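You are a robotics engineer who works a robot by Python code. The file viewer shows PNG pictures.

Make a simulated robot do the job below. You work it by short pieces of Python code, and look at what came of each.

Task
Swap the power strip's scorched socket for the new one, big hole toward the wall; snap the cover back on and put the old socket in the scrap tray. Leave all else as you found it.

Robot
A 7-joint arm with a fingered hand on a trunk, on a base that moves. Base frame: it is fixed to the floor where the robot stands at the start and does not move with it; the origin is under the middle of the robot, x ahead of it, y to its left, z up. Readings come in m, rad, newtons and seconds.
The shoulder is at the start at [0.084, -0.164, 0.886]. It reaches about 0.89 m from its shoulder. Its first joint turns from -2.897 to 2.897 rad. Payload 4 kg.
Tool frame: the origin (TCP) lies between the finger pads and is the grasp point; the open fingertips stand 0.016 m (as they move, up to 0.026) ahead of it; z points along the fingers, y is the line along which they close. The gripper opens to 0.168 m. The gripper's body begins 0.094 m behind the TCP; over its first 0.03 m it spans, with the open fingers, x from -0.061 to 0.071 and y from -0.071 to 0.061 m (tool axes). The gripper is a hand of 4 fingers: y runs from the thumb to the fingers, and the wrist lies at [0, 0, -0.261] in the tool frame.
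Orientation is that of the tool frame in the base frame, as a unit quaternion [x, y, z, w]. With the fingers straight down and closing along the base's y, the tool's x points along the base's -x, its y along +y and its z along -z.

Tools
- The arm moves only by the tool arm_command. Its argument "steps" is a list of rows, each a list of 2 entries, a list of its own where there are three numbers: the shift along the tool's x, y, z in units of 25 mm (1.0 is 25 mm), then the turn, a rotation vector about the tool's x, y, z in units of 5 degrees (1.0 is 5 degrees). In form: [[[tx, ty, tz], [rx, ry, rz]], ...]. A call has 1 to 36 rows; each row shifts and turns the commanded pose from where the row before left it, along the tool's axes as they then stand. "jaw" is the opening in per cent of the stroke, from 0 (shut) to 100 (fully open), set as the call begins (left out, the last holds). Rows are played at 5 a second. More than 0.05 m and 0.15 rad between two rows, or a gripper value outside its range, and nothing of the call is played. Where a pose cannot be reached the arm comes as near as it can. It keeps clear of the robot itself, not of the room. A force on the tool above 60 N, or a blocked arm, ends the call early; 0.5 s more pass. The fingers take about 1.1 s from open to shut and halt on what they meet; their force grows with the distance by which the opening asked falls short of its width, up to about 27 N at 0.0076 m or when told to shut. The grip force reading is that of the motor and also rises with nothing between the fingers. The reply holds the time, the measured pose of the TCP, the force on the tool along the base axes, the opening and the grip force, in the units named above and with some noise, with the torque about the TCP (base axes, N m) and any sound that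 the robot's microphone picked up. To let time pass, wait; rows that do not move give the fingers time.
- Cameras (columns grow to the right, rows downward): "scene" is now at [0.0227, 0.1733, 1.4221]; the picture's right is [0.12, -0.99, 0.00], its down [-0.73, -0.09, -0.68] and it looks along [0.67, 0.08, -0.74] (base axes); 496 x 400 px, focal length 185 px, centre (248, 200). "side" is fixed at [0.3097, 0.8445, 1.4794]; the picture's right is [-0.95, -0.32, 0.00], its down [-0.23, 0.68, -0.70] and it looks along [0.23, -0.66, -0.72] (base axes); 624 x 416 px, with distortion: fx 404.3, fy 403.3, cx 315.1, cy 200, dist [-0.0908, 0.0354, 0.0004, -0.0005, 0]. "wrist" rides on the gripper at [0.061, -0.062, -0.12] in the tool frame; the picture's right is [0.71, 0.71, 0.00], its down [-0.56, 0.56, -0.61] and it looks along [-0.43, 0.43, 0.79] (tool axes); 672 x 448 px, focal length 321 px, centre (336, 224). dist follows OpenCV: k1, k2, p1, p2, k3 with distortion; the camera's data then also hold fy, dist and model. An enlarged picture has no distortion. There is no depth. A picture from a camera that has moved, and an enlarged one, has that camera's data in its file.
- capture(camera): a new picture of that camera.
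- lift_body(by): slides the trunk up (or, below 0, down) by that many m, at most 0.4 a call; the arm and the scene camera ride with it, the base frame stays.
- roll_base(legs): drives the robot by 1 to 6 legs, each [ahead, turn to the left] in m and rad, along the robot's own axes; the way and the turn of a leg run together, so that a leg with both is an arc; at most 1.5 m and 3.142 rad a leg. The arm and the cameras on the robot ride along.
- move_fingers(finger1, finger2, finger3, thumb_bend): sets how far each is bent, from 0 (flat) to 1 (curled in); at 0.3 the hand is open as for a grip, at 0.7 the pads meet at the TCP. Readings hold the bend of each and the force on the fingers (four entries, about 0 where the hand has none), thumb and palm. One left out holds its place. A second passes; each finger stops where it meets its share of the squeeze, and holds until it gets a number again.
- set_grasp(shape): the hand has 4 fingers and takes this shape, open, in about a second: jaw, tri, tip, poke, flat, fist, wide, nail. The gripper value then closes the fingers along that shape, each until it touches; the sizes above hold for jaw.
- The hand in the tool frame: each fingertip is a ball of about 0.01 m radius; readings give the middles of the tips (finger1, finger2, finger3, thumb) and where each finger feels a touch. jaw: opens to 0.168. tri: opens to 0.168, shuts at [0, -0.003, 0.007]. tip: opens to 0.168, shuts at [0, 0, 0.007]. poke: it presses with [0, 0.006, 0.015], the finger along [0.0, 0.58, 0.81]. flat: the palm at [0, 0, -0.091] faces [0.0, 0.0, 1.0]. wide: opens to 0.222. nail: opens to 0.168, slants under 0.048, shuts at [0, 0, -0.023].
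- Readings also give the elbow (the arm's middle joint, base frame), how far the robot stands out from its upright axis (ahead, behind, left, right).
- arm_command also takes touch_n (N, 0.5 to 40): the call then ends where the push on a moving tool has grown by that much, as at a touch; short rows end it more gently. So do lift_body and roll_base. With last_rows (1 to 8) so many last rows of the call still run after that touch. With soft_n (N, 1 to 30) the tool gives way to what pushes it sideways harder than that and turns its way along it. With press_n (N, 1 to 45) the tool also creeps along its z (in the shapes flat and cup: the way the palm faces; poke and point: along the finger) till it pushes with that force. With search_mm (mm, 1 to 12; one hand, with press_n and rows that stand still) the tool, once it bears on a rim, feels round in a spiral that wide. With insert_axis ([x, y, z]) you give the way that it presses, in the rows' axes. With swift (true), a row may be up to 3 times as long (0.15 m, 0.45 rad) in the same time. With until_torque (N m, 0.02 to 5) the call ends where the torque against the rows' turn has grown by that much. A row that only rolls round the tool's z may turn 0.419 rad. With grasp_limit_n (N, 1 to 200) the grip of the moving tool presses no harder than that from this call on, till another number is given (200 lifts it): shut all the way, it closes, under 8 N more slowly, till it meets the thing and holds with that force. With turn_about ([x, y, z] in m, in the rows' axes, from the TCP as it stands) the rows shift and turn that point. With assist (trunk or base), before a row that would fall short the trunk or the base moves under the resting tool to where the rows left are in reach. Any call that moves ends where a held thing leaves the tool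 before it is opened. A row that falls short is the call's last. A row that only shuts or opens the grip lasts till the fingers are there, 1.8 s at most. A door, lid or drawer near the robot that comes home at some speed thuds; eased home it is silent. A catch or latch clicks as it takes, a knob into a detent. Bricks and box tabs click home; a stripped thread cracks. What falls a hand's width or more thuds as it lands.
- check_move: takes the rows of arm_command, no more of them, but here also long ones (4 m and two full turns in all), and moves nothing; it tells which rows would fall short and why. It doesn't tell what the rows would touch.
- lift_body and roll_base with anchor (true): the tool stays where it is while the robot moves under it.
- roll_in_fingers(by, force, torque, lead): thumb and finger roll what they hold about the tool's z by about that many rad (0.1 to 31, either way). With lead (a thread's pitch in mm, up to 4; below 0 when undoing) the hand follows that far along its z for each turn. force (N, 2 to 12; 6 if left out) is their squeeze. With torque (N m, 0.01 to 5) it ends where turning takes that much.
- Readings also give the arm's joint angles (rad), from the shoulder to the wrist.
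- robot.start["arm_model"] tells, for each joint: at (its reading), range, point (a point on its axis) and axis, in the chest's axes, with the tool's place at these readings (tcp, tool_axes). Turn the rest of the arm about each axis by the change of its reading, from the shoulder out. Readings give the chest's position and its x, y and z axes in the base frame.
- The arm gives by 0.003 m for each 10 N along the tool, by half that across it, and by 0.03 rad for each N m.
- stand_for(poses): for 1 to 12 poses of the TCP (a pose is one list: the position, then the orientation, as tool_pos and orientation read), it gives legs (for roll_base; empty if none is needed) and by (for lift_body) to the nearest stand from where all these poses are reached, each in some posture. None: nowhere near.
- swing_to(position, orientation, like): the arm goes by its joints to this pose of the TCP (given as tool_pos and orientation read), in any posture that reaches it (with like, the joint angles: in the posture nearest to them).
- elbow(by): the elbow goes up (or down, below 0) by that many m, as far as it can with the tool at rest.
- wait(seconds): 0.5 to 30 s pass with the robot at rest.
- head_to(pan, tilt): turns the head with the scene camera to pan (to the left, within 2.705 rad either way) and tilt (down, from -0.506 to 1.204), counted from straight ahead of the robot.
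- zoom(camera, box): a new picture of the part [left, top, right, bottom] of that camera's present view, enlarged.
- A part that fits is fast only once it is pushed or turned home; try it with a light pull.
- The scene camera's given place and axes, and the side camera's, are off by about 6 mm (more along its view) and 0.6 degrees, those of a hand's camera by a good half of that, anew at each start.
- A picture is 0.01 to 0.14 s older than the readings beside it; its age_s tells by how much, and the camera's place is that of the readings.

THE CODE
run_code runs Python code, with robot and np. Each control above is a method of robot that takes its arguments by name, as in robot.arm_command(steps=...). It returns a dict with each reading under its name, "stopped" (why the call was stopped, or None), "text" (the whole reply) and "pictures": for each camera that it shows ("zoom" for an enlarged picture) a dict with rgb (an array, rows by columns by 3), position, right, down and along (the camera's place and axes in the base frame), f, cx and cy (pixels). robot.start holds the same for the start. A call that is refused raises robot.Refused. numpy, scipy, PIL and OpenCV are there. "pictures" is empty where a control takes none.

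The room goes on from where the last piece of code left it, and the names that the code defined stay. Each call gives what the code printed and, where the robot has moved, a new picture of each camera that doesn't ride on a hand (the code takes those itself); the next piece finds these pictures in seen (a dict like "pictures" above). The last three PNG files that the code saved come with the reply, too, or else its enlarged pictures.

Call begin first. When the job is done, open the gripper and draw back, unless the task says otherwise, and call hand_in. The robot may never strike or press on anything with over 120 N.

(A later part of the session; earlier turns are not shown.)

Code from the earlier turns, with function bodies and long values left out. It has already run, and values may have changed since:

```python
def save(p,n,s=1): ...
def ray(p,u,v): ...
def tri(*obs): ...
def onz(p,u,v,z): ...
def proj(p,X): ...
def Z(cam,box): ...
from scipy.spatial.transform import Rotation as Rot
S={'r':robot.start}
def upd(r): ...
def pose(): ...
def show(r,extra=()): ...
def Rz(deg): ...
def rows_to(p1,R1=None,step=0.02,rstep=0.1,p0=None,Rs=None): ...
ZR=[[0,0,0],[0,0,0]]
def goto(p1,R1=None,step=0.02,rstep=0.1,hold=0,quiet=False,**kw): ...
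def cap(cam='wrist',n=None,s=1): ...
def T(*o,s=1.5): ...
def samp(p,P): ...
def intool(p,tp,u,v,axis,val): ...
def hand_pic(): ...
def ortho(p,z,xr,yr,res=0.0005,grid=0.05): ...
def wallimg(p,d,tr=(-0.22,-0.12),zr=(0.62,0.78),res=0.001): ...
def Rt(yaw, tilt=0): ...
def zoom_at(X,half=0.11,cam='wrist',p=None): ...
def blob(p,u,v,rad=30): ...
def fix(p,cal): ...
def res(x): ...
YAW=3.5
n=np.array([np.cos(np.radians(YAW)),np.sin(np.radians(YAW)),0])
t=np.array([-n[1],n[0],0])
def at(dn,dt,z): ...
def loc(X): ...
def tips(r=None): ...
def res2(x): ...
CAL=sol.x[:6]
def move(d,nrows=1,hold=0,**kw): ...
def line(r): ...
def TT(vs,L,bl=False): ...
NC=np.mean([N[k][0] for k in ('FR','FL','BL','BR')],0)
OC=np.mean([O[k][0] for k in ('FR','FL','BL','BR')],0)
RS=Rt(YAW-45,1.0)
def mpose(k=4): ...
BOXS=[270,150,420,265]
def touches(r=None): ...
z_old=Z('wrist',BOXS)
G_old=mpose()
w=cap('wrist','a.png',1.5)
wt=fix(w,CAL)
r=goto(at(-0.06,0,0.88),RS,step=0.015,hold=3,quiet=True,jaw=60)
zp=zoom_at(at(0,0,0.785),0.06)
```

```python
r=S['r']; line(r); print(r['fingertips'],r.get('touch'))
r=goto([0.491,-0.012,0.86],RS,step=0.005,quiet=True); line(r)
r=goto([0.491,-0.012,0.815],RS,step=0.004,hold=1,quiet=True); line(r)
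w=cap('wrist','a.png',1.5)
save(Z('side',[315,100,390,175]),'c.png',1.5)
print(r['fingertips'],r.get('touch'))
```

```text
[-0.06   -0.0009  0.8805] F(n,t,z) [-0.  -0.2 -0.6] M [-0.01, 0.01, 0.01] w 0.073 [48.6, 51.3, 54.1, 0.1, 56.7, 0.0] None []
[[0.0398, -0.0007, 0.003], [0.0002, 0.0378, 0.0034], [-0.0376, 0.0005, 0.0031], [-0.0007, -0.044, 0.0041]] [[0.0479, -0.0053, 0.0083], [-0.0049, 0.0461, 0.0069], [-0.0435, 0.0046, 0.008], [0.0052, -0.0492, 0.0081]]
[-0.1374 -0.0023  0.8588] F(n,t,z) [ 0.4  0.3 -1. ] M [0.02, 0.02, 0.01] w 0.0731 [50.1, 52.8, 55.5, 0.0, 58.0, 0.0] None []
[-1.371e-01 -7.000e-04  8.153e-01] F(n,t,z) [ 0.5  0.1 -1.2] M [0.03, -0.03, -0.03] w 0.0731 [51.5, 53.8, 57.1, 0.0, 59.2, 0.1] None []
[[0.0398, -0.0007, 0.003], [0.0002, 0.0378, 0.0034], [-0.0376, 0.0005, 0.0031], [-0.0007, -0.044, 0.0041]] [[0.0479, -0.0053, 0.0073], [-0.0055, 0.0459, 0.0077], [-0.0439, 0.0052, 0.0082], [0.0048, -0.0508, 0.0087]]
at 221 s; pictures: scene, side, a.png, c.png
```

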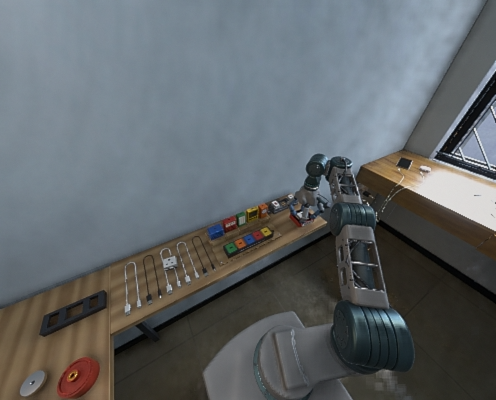

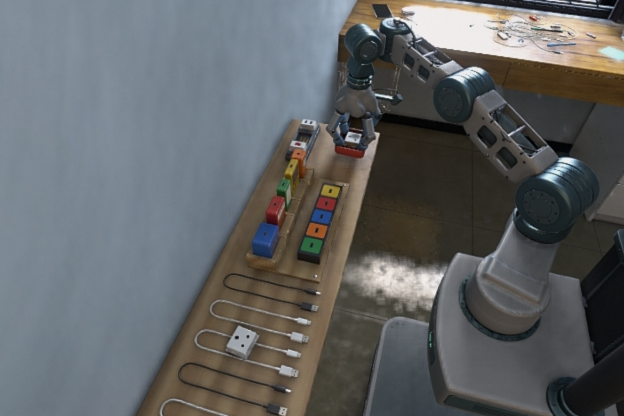

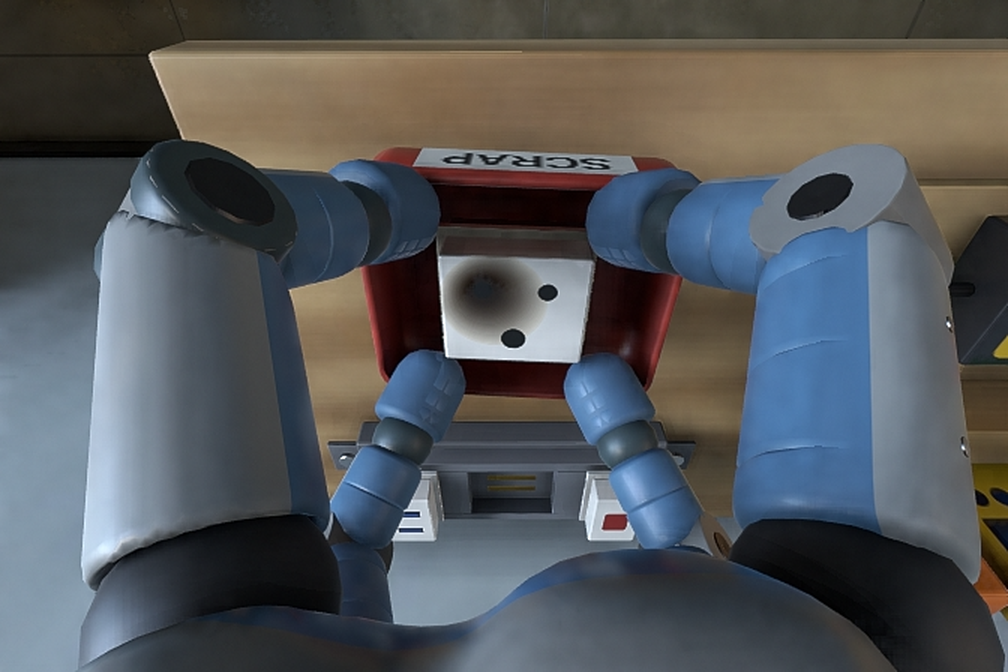

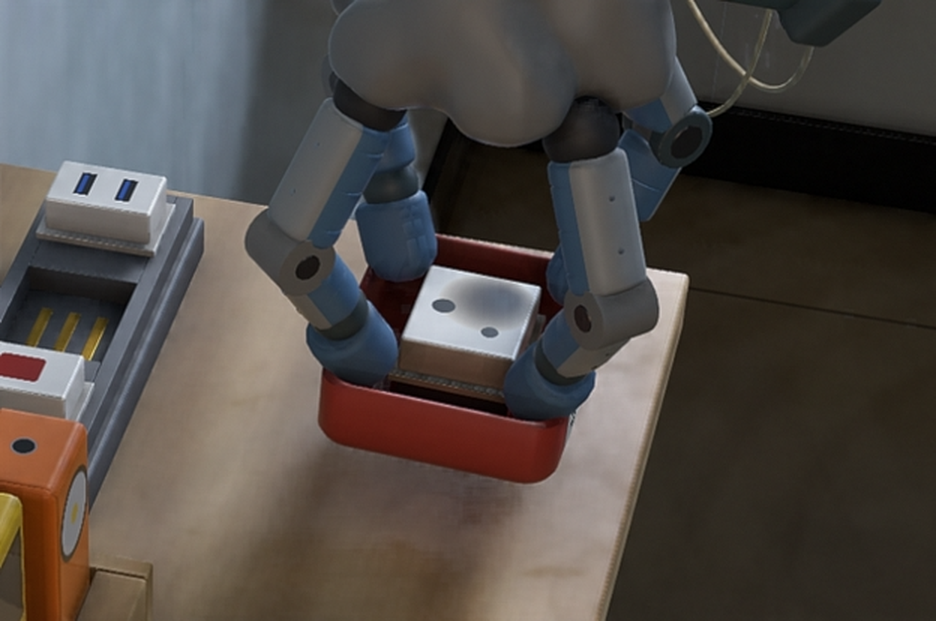

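```python
r=goto([0.491,-0.012,0.785],RS,step=0.001,touch_n=2.5,quiet=True); line(r)
r=upd(robot.arm_command(steps=[ZR]*6,jaw=34.5)); line(r); print(r['fingertips'],r.get('touch'))
w=cap('wrist','a.png',1.5)
save(Z('side',[315,100,390,175]),'c.png',1.5)
```

```text
[-0.1374 -0.0018  0.795 ] F(n,t,z) [0.4 0.5 0.2] M [-0.03, 0.04, 0.03] w 0.0731 [51.9, 53.9, 57.2, 0.1, 59.2, 0.0] stopped in row 24: the force on the tool changed by as much as was asked; the commanded pose now lies on the row's line, as far along as the tool got []
[-0.1372 -0.0013  0.7947] F(n,t,z) [ 0.  -0.2  0.4] M [-0.01, 0.03, 0.01] w 0.0591 [2.9, 3.1, 2.4, 0.1, 3.6, 0.0] None []
[[0.0356, -0.0005, 0.0057], [0.0003, 0.0348, 0.0064], [-0.0339, 0.0, 0.0059], [-0.0001, -0.038, 0.0054]] [[0.0286, 0.002, 0.0058], [0.0, 0.0271, 0.0066], [-0.0277, -0.0046, 0.006], [-0.0001, -0.0309, 0.0056]]
at 230 s; pictures: scene, side, a.png, c.png
```

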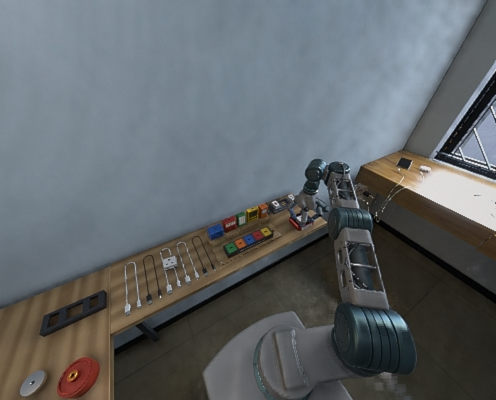

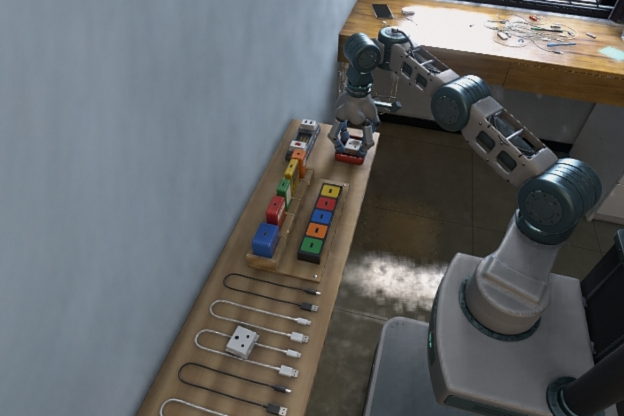

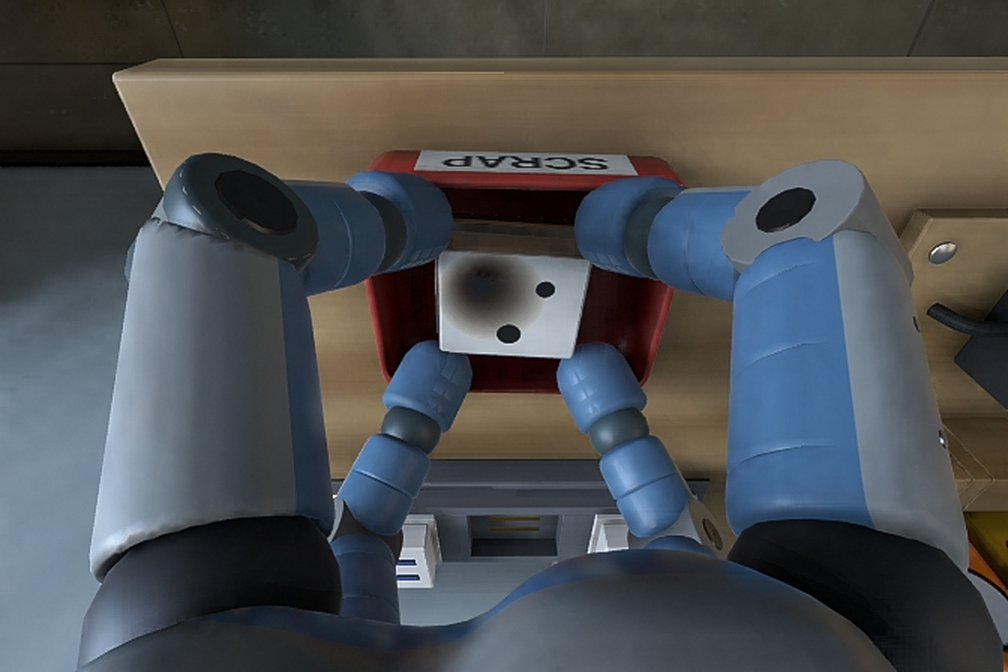

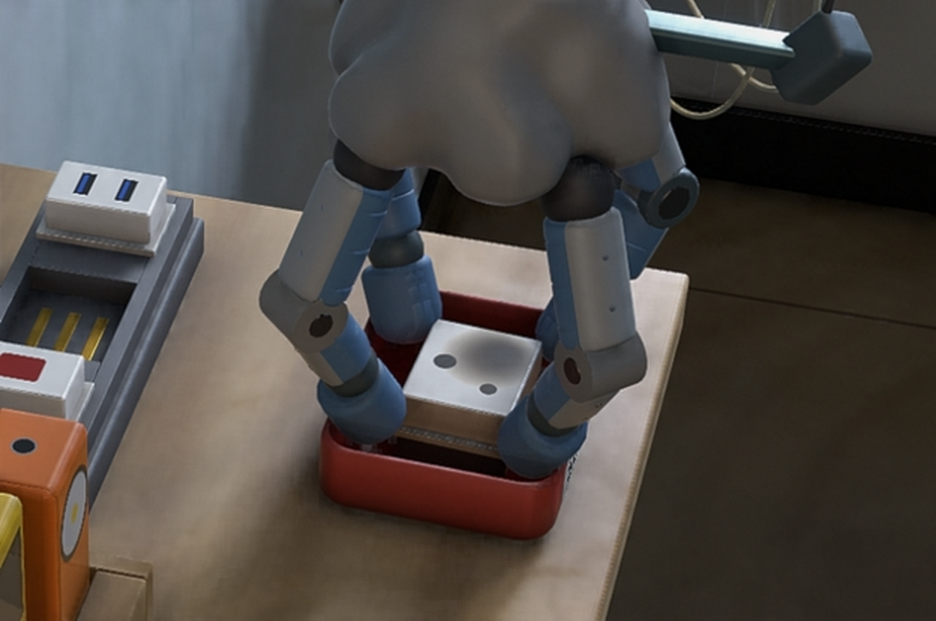

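```python
r=move([0,0,0.003],3,2); line(r)
r=upd(robot.arm_command(steps=[ZR]*6,jaw=38.5)); line(r); print(r['fingertips'],r.get('touch'))
r=move([0,0,0.004],4,2); line(r); print(r['fingertips'],r.get('touch'))
w=cap('wrist','a.png',1.5)
save(Z('side',[315,100,390,175]),'c.png',1.5)
```

```text
[-0.1383 -0.0018  0.7985] F(n,t,z) [-0.2 -0.1  0. ] M [0.02, -0.01, 0.01] w 0.0562 [0.3, 1.1, 0.3, 0.0, 1.0, 0.0] None []
[-0.1388 -0.0016  0.7994] F(n,t,z) [-0.  -0.1  1.5] M [-0.04, 0.02, -0.09] w 0.0627 [2.3, 0.3, 3.0, 0.0, 1.3, 0.0] None []
[[0.0408, -0.0001, 0.0061], [-0.0003, 0.0415, 0.0062], [-0.0401, 0.0003, 0.0061], [0.0008, -0.0411, 0.0072]] [[0.0475, -0.006, 0.0133], [-0.0057, 0.0464, 0.0129], [-0.0458, 0.0061, 0.0128], [0.0058, -0.0481, 0.0115]]
[-0.1392 -0.002   0.8015] F(n,t,z) [-0.1 -0.1  1.8] M [0.0, 0.02, -0.03] w 0.0665 [0.8, 0.0, 1.1, 0.1, 0.1, 0.0] None []
[[0.0431, 0.0003, 0.0072], [-0.0003, 0.0415, 0.0062], [-0.0446, -0.0001, 0.0066], [0.0006, -0.0417, 0.0055]] [[0.0473, -0.006, 0.0162], None, [-0.0474, 0.0062, 0.0165], None]
at 235 s; pictures: scene, side, a.png, c.png
```

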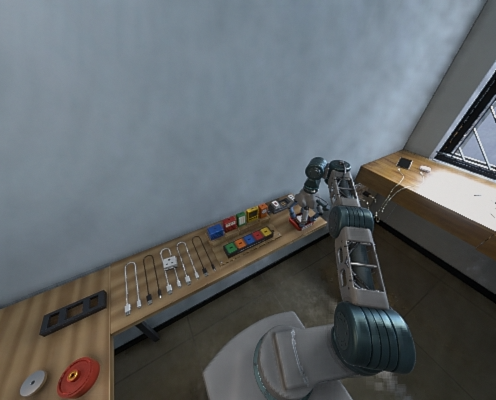

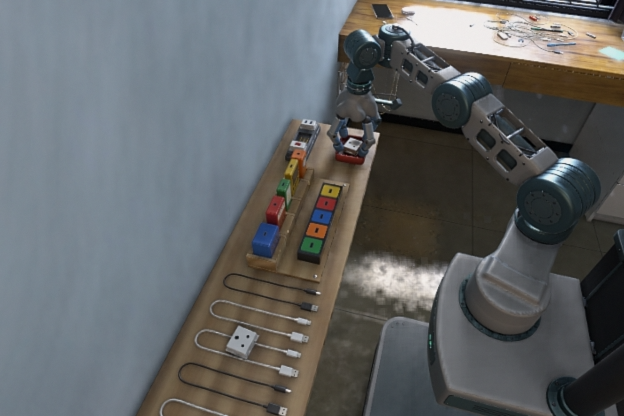

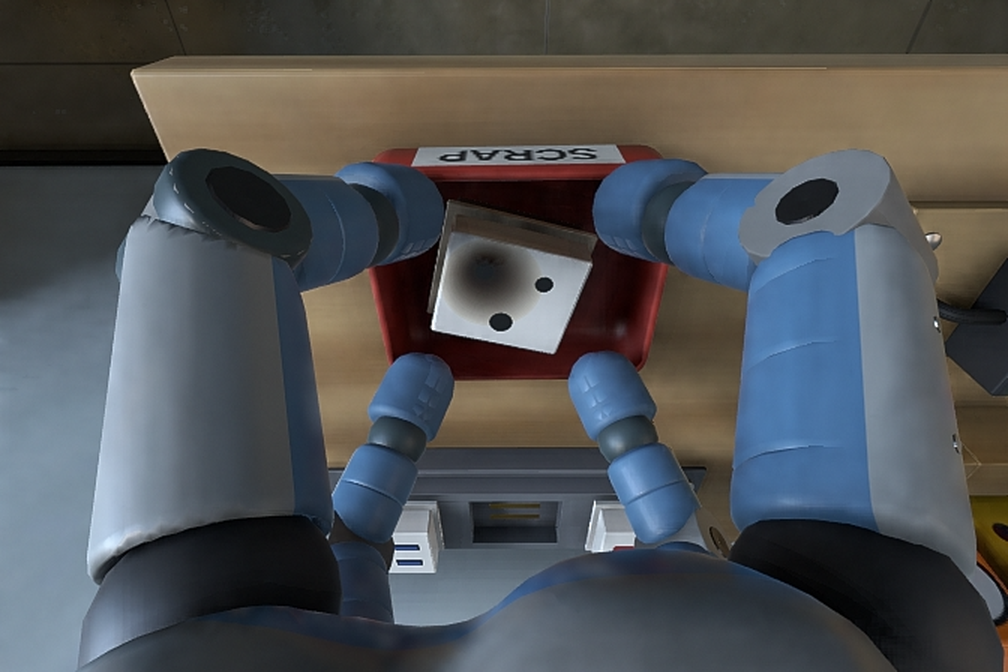

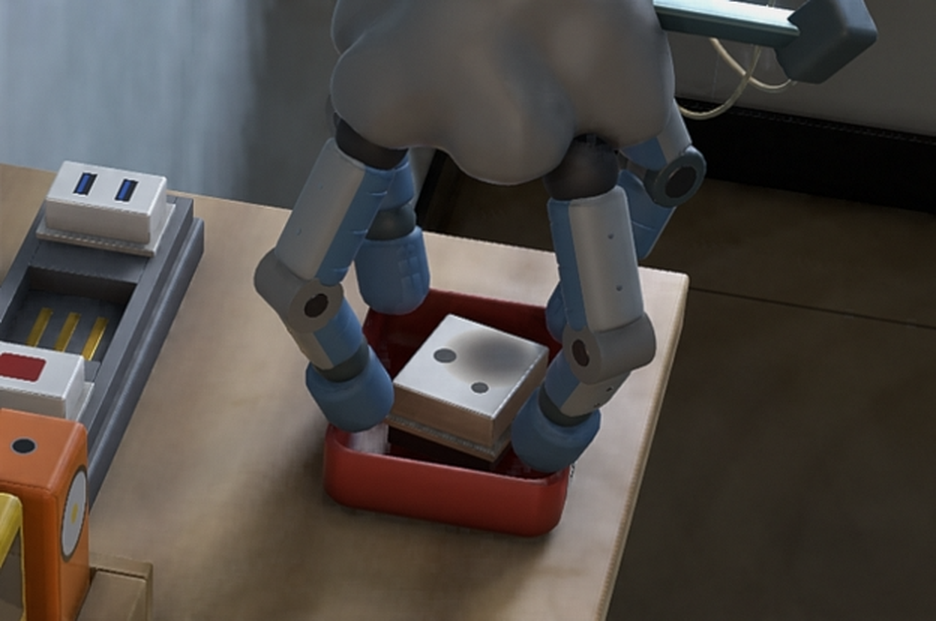

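```python
r=move([0,0,0.01],5,1); line(r)
r=move([0,0,0.04],8,1); line(r)
save(Z('side',[275,105,385,180]),'c.png',1.5)
w=cap('wrist','b.png',1.5)
```

```text
[-0.1378 -0.0022  0.8119] F(n,t,z) [ 0.7 -0.1 -0.8] M [0.01, -0.01, 0.01] w 0.0651 [0.0, 0.1, 0.1, 0.0, 0.1, 0.0] None []
[-0.1394 -0.0012  0.8523] F(n,t,z) [0.4 0.4 0.7] M [0.0, 0.0, -0.02] w 0.0651 [0.0, 0.0, 0.1, 0.1, 0.1, 0.0] None []
at 239 s; pictures: scene, side, c.png, b.png
```

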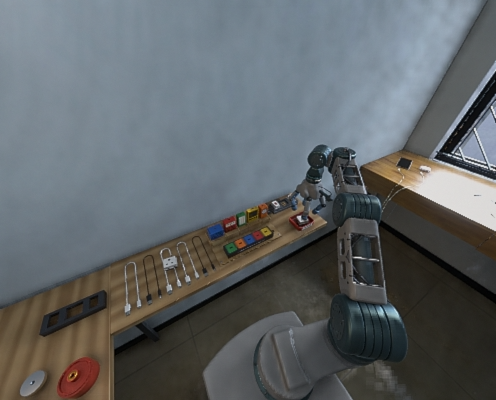

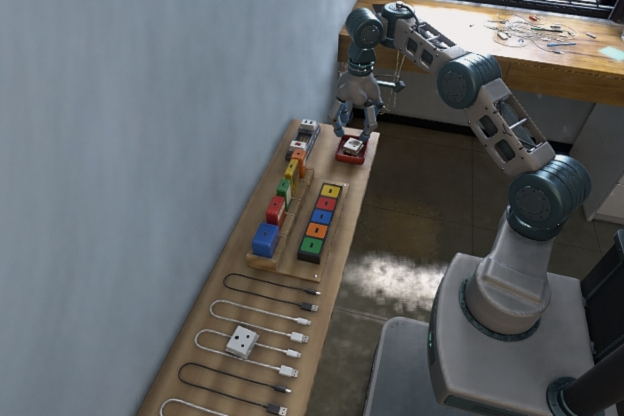

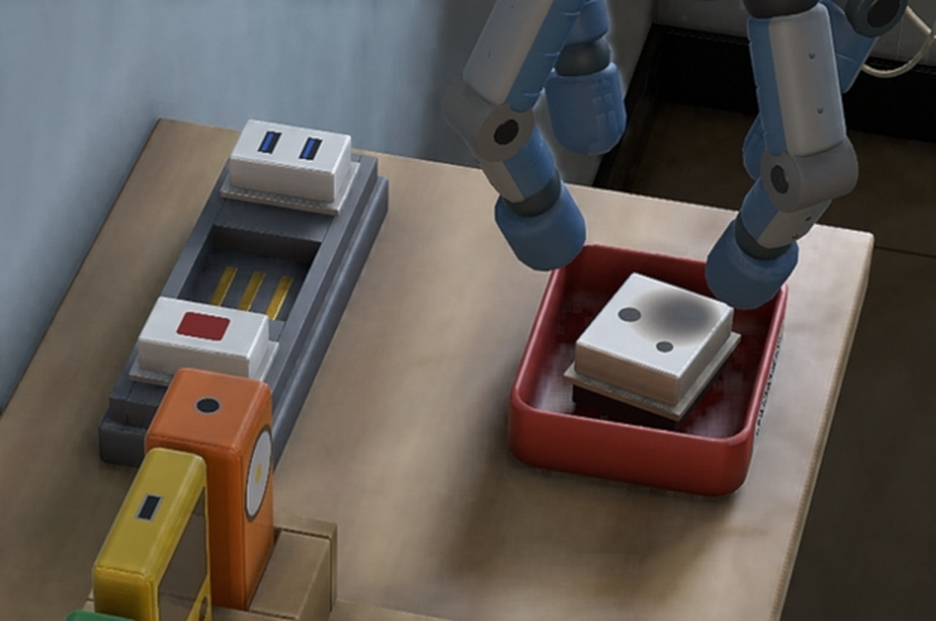

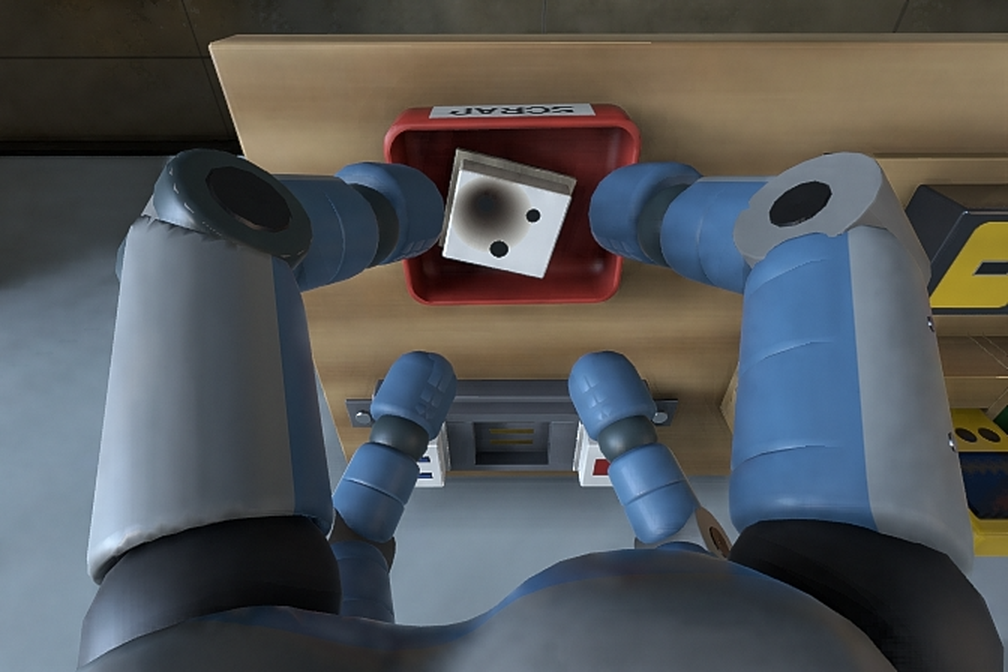

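```python
r=goto(at(-0.04,0,0.86),RS,step=0.015,hold=3,quiet=True,jaw=60); line(r)
zp=zoom_at(at(0,0,0.785),0.05); zp['tool']=pose(); save(zp,'a.png',1.5)
zpf=fix(zp,CAL)
r=goto(at(-0.10,0,0.93),RS,step=0.02,quiet=True)
dY=Rot.from_euler('z',-3.7-YAW,degrees=True)
RN=dY*G_old[1]
PN=NC+dY.apply(G_old[0]-OC)
print(PN)
r=goto(PN+[0,0,0.14],RN,step=0.03,quiet=True,jaw=46)
r=goto(PN+[0,0,0.03],RN,step=0.015,hold=2,quiet=True)
r=goto(PN,RN,step=0.002,hold=3,touch_n=2.5); line(r)
z=Z('wrist',BOXS); z['tool']=pose(); save(z,'b.png',1.5); z_new=z
w=cap('wrist','c.png',1.5)
```

```text
[-3.90e-02 -1.00e-04  8.58e-01] F(n,t,z) [ 0.2 -0.2  0. ] M [0.0, 0.0, 0.02] w 0.1003 [0.0, 0.0, 0.0, 0.0, 0.1, 0.1] None []
[0.53338697 0.58898757 0.786725  ]
{'stopped': None, 'time': 252.5, 'tool_pos': [0.5324, 0.589, 0.7877], 'orientation': [0.418, 0.909, 0.002, 0.005], 'force': [0.0, 0.2, 0.1], 'moment': [-0.02, 0.04, -0.03], 'gripper_width': 0.0769, 'finger_force': 0.0}
[-0.0596  0.5956  0.7877] F(n,t,z) [-0.   0.2 -0.1] M [-0.02, 0.04, -0.03] w 0.0769 [0.0, 0.1, 0.0, 0.1, 0.0, 0.0] None []
at 253 s; pictures: scene, side, a.png, b.png, c.png
```

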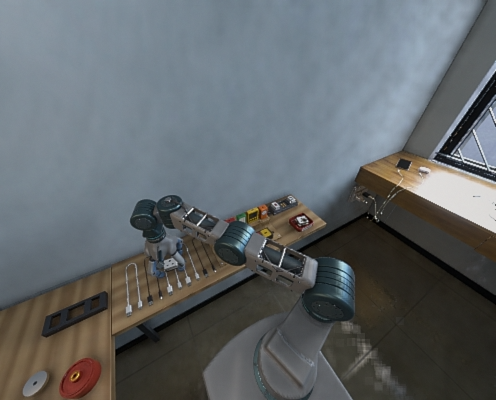

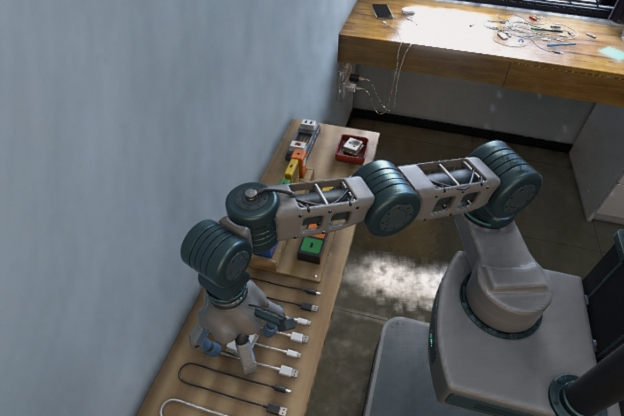

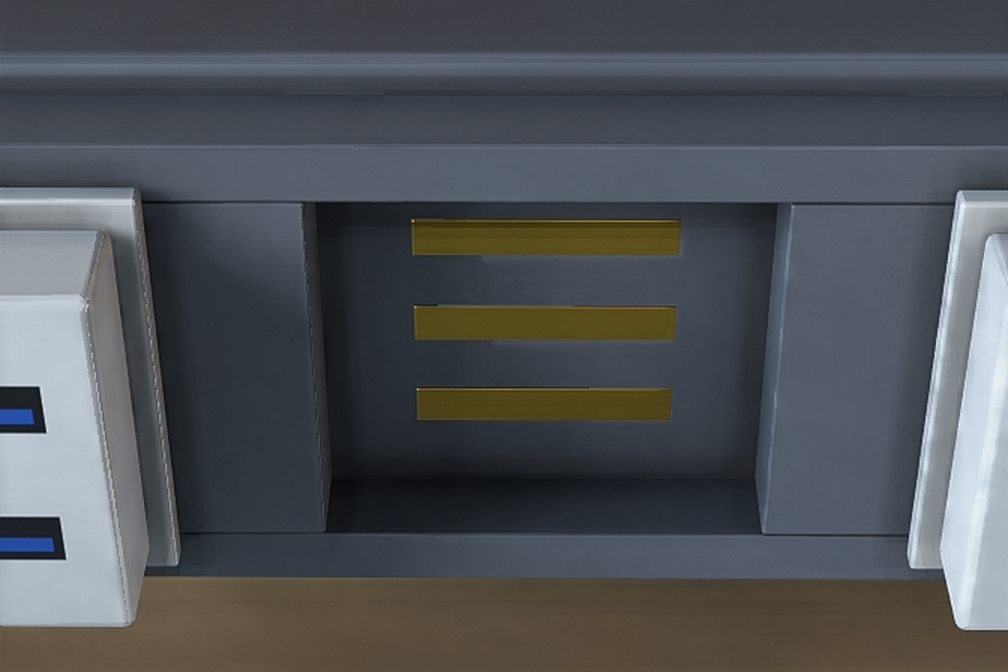

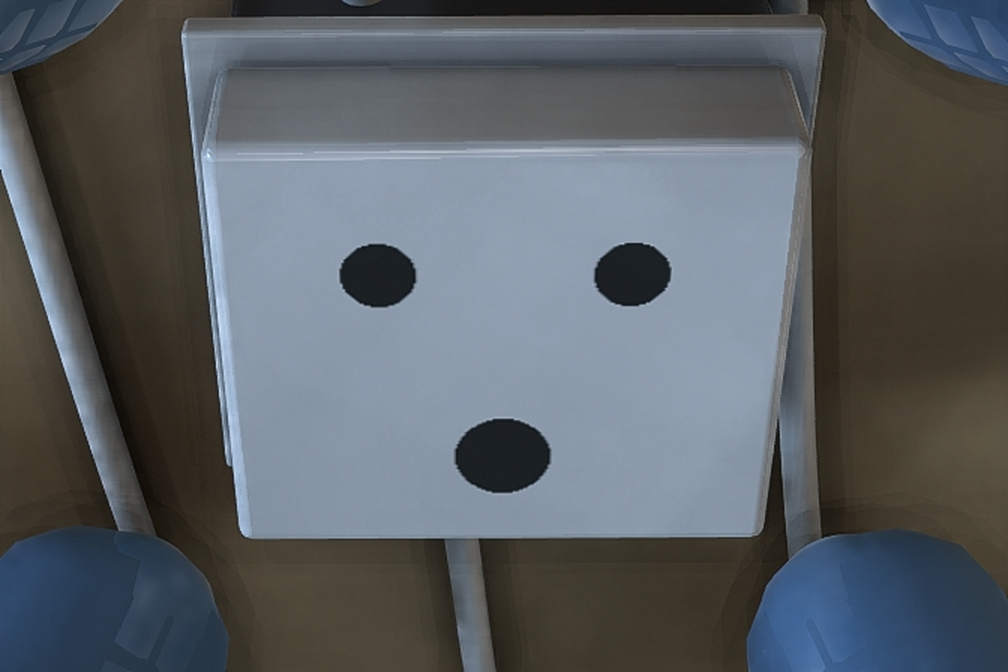

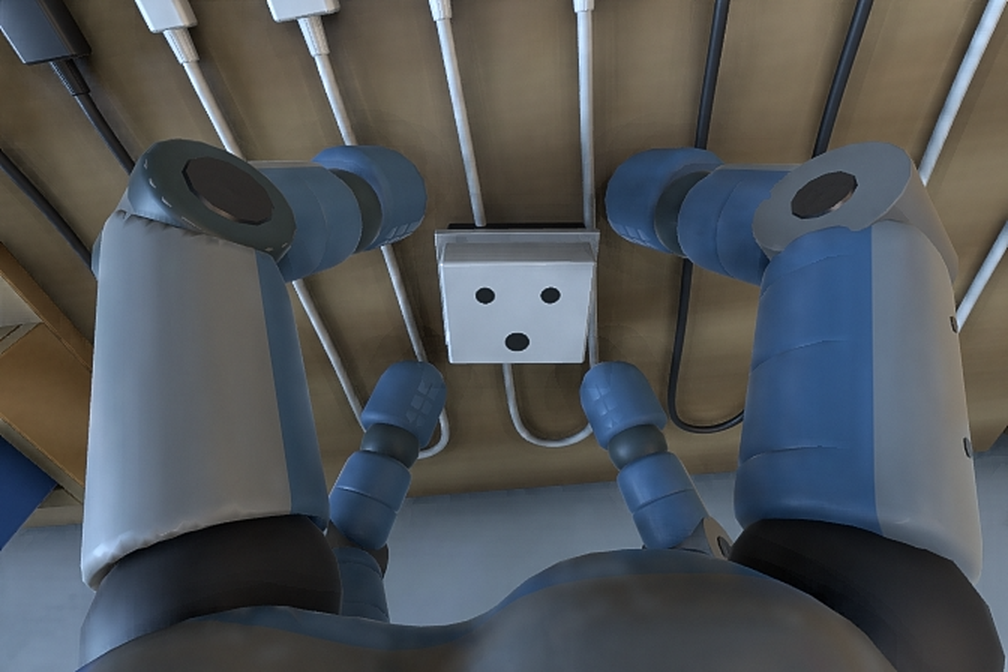

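```python
r=upd(robot.arm_command(steps=[ZR]*3,jaw=39)); line(r)
r=upd(robot.arm_command(steps=[ZR]*8,jaw=0,grasp_limit_n=14)); line(r); print(r['fingertips'],r.get('touch'))
z=Z('wrist',BOXS); z['tool']=pose(); save(z,'b.png',1.5); z_new=z
```

```text
[-0.0596  0.5956  0.7877] F(n,t,z) [-0.2  0.  -0.1] M [0.01, 0.04, -0.01] w 0.0657 [0.0, 0.0, 0.0, 0.0, 0.0, 0.0] None []
[-0.0596  0.5956  0.7876] F(n,t,z) [0.2 0.2 0.2] M [-0.01, 0.02, 0.04] w 0.0534 [12.2, 12.3, 13.1, 0.0, 12.5, 0.1] None []
[[0.0351, -0.0001, 0.0054], [-0.0001, 0.0356, 0.0056], [-0.036, 0.0003, 0.0068], [0.0005, -0.0338, 0.0063]] [[0.029, 0.0031, 0.0072], [0.0025, 0.0299, 0.0057], [-0.0294, -0.0019, 0.0056], [-0.0034, -0.0281, 0.0067]]
at 256 s; pictures: scene, side, b.png
```

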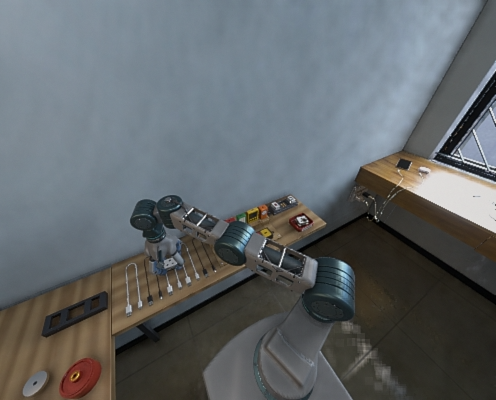

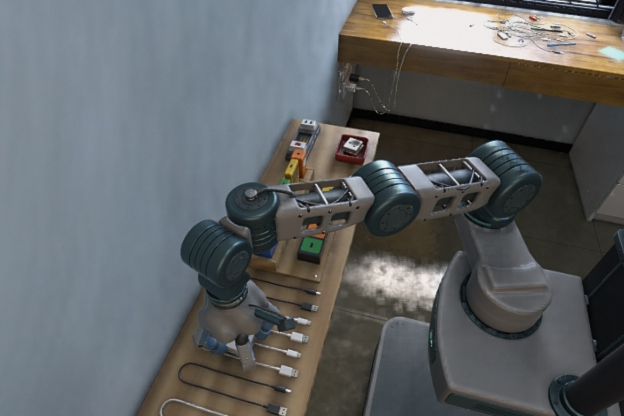

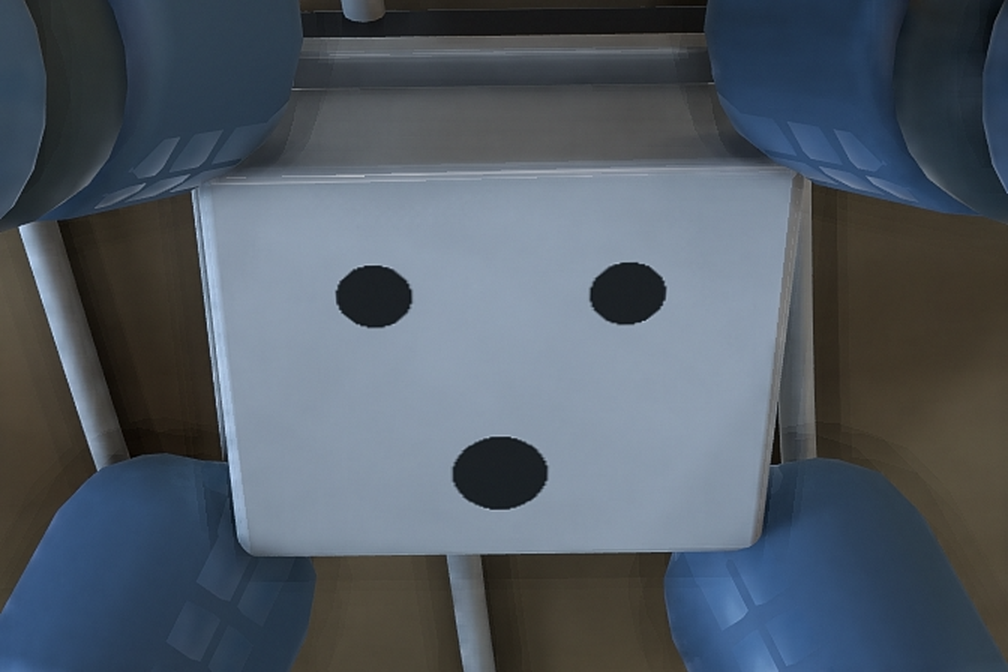

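```python
r=move([0,0,0.02],8,0); line(r)
r=goto(PN+[-0.01,0,0.14],RN,step=0.015,quiet=True); line(r)
r=goto(at(-0.10,0,0.93),G_old[1],step=0.03,quiet=True); line(r)
r=goto(at(-0.02,0,0.86),G_old[1],step=0.015,quiet=True)
r=goto(G_old[0]+[0,0,0.03]-0.001*n,G_old[1],step=0.005,hold=2,quiet=True); line(r)
z=Z('wrist',BOXS); z['tool']=pose(); save(z,'b.png',1.5); z_new=z
def inhand(z,uv,ref):
    # place the picture's camera at the reference tool pose, return local coords on the socket top plane
    q=fix(z,CAL); p,R=z['tool']; D=ref[1]*R.inv()
    q['position']=ref[0]+D.apply(q['position']-p)
    for a in ('right','down','along'): q[a]=D.apply(q[a])
    return q
qo=inhand(z_old,None,G_old); qn=inhand(z_new,None,G_old)
def holes(q,L,zz=0.8007):
    out=[]
    for u,v in L:
        a,b,c=blob(q,u/1.5,v/1.5,rad=45); out.append(np.r_[loc(onz(q,a+.5,b+.5,zz))[:2],c])
    return np.array(out)
print(holes(qo,[(505,461),(634,282)])); print(holes(qn,[(500,472),(628,293),(374,296)]))
for u,v in [(316,202),(778,203),(326,532),(763,534)]: print('pocket',loc(onz(zpf,u/1.5,v/1.5,0.786)))
w=cap('wrist','a.png',1.5)
save(Z('side',[275,95,345,165]),'c.png',1.5)
```

```text
[-0.059   0.5945  0.8076] F(n,t,z) [-0.5 -0.5 -0.6] M [0.0, -0.01, -0.01] w 0.0532 [12.3, 12.2, 13.2, 0.0, 12.3, 0.0] None []
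[-0.0694  0.5957  0.9246] F(n,t,z) [-0.6  0.2  0.2] M [0.0, 0.0, 0.02] w 0.0534 [13.6, 13.2, 13.7, 0.1, 12.1, 0.0] None []
[-0.0999  0.0018  0.928 ] F(n,t,z) [-0.9  0.1 -0.2] M [-0.02, 0.0, -0.01] w 0.0531 [13.1, 13.3, 13.5, 0.0, 10.9, 0.0] None []
[ 1.100e-03 -7.000e-04  8.349e-01] F(n,t,z) [-0.1 -0.5 -0.2] M [0.03, 0.0, 0.02] w 0.0531 [13.3, 13.2, 14.4, 0.0, 11.2, 0.0] None []
[[ 9.900e-03 -1.000e-03  2.419e+03]
 [-7.000e-03  8.100e-03  1.665e+03]]
[[ 8.900e-03 -1.900e-03  2.426e+03]
 [-8.500e-03  7.300e-03  1.677e+03]
 [-8.400e-03 -1.140e-02  1.657e+03]]
pocket [-0.0181 -0.0217  0.786 ]
pocket [-0.0182  0.0201  0.786 ]
pocket [ 0.02   -0.0225  0.786 ]
pocket [0.02   0.0217 0.786 ]
at 269 s; pictures: scene, side, b.png, a.png, c.png
```

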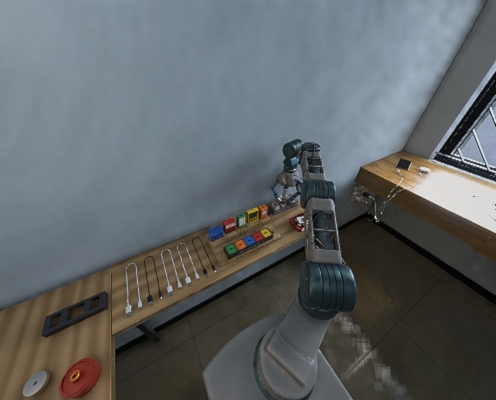

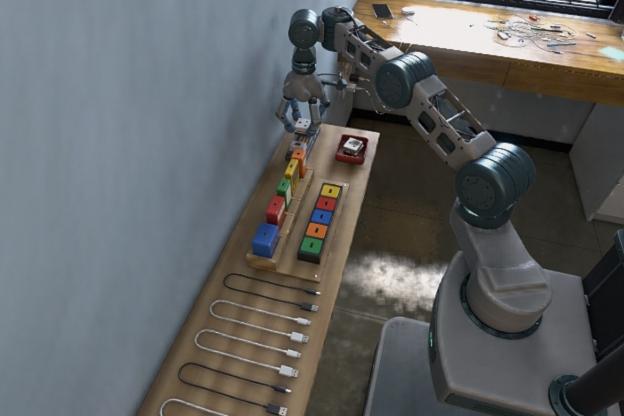

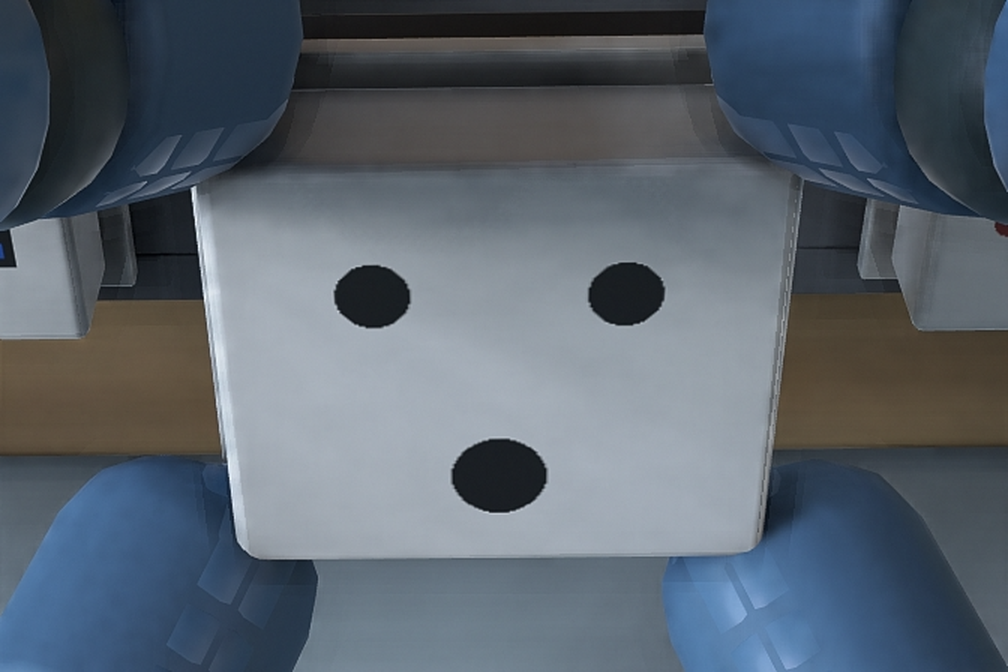

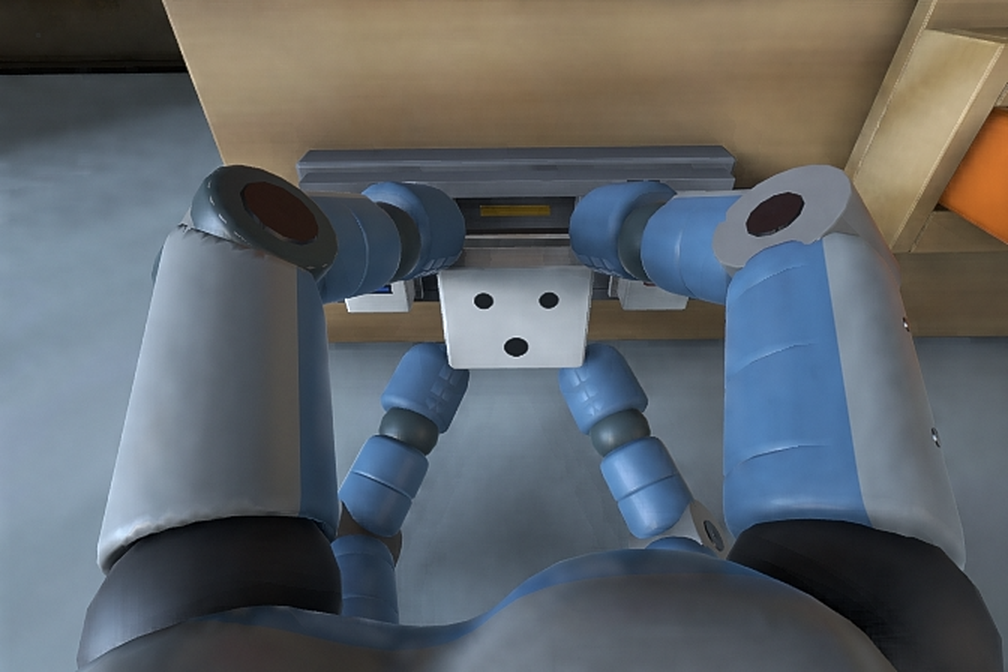

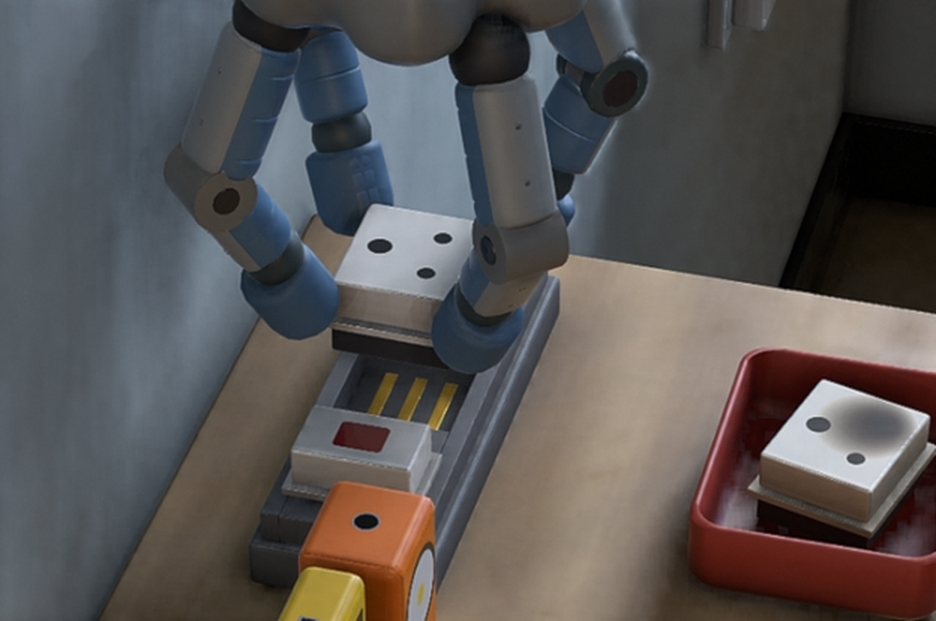

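```python
tgt=np.array([-0.0008,0.0001])
r=goto(at(tgt[0],tgt[1],0.828),G_old[1],step=0.004,hold=1,quiet=True)
L=[];Q=[]
for i in range(5):
    r=move([0,0,-0.0018],1,1); L.append(loc(r['tool_pos'])); Q.append(r['orientation'])
L=np.array(L); print(L); e=tgt-L[:,:2].mean(0); print(e)
print(np.degrees((Rot.from_quat(Q).mean()*G_old[1].inv()).as_rotvec()))
r=move(e[0]*n+e[1]*t+[0,0,0.8165-L[-1,2]],2,2,touch_n=3); line(r)
z=Z('wrist',[255,110,435,270]); z['tool']=pose(); save(z,'b.png',1.8)
save(Z('side',[285,112,325,152]),'c.png',1.8)
```

```text
[[-1.600e-03 -5.000e-04  8.259e-01]
 [-1.700e-03  9.000e-04  8.228e-01]
 [-2.400e-03 -5.000e-04  8.223e-01]
 [-1.200e-03 -4.000e-04  8.206e-01]
 [-1.900e-03 -5.000e-04  8.196e-01]]
[0.00096 0.0003 ]
[ 0.40298156  0.21502911 -0.25189511]
[-1.800e-03  4.000e-04  8.149e-01] F(n,t,z) [-0.2 -0.3 -0.4] M [0.02, -0.02, -0.03] w 0.053 [12.5, 12.9, 13.6, 0.1, 11.0, 0.0] None []
at 276 s; pictures: scene, side, b.png, c.png
```

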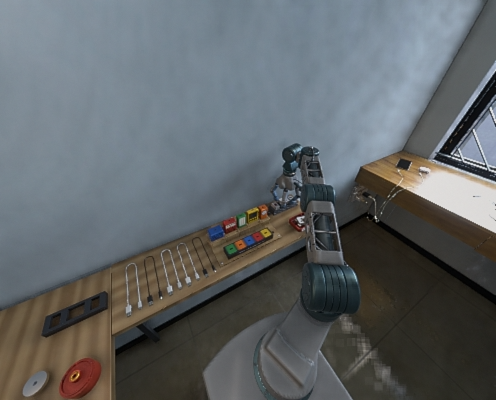

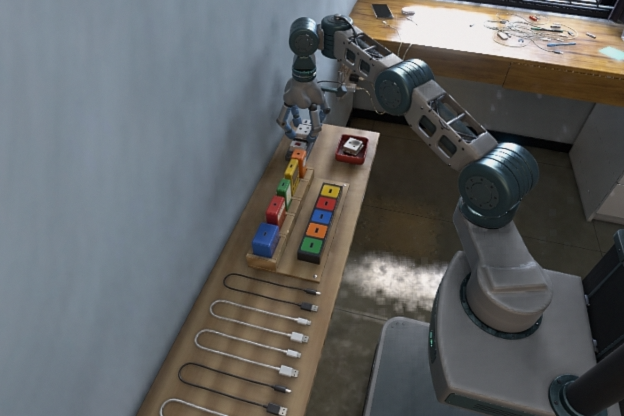

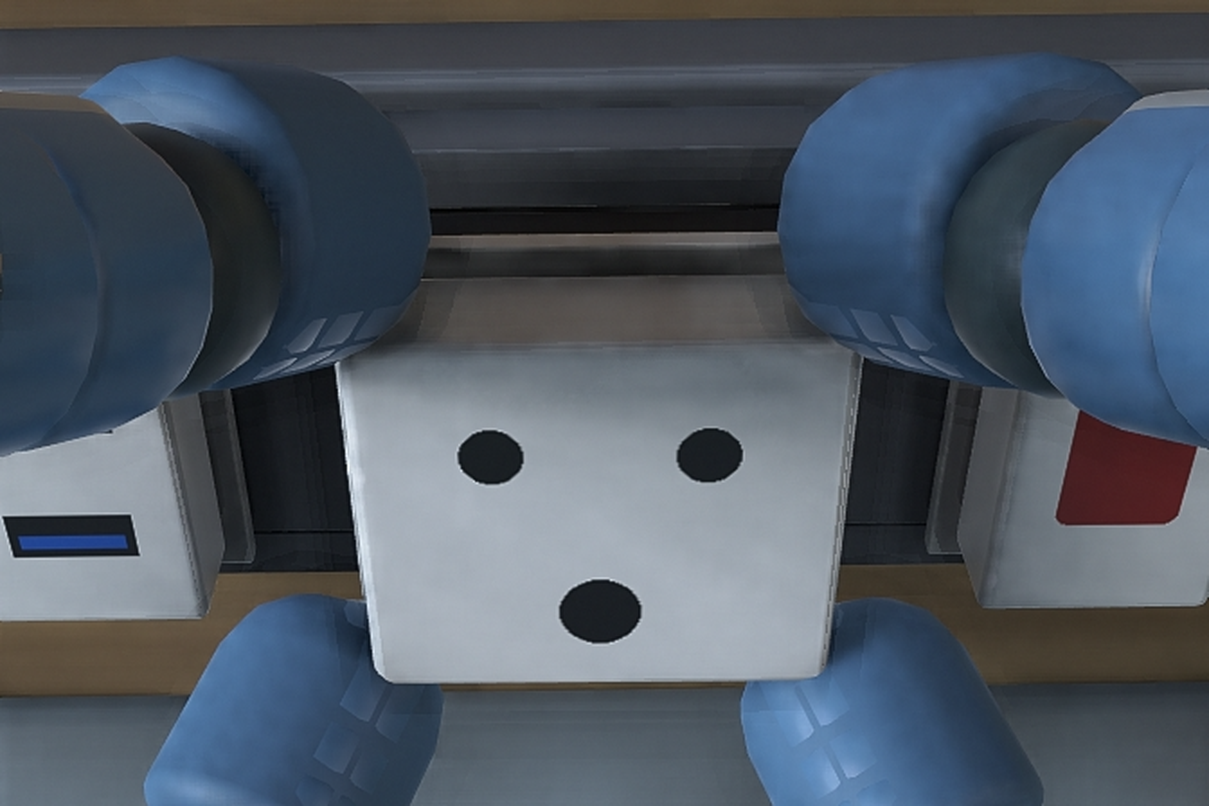

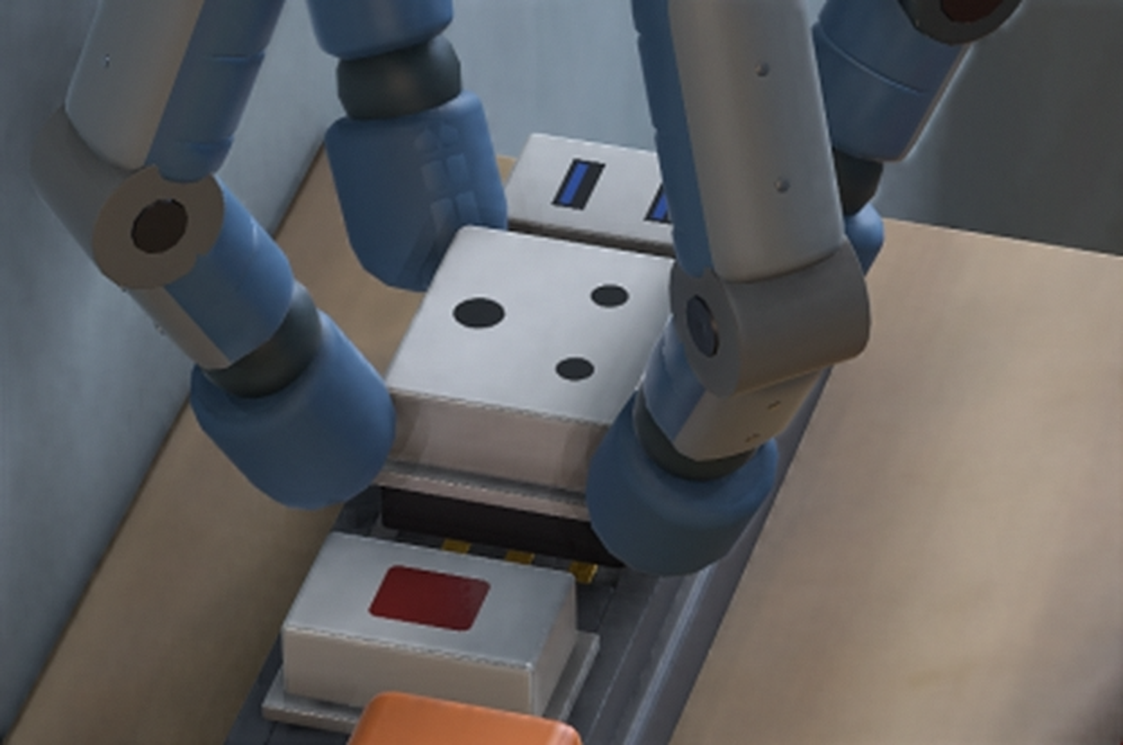

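```python
r=move(0.0007*n-0.0003*t,1,2); line(r)
r=move([0,0,-0.013],26,0,touch_n=4); line(r)
z=Z('wrist',[255,110,435,270]); z['tool']=pose(); save(z,'b.png',1.8)
save(Z('side',[285,112,325,152]),'c.png',1.8)
```

```text
[-1.000e-03 -7.000e-04  8.144e-01] F(n,t,z) [ 0.1 -0.  -0.5] M [-0.03, 0.03, -0.01] w 0.0531 [12.6, 13.1, 14.2, 0.0, 11.5, 0.0] None []
[ 5.0e-04 -8.0e-04  8.1e-01] F(n,t,z) [ 1.6 -0.2 -1.1] M [0.07, -0.01, -0.03] w 0.0545 [12.5, 13.2, 14.2, 0.0, 10.9, 0.0] stopped in row 16: the force on the tool changed by as much as was asked; the commanded pose now lies on the row's line, as far along as the tool got []
at 281 s; pictures: scene, side, b.png, c.png
```

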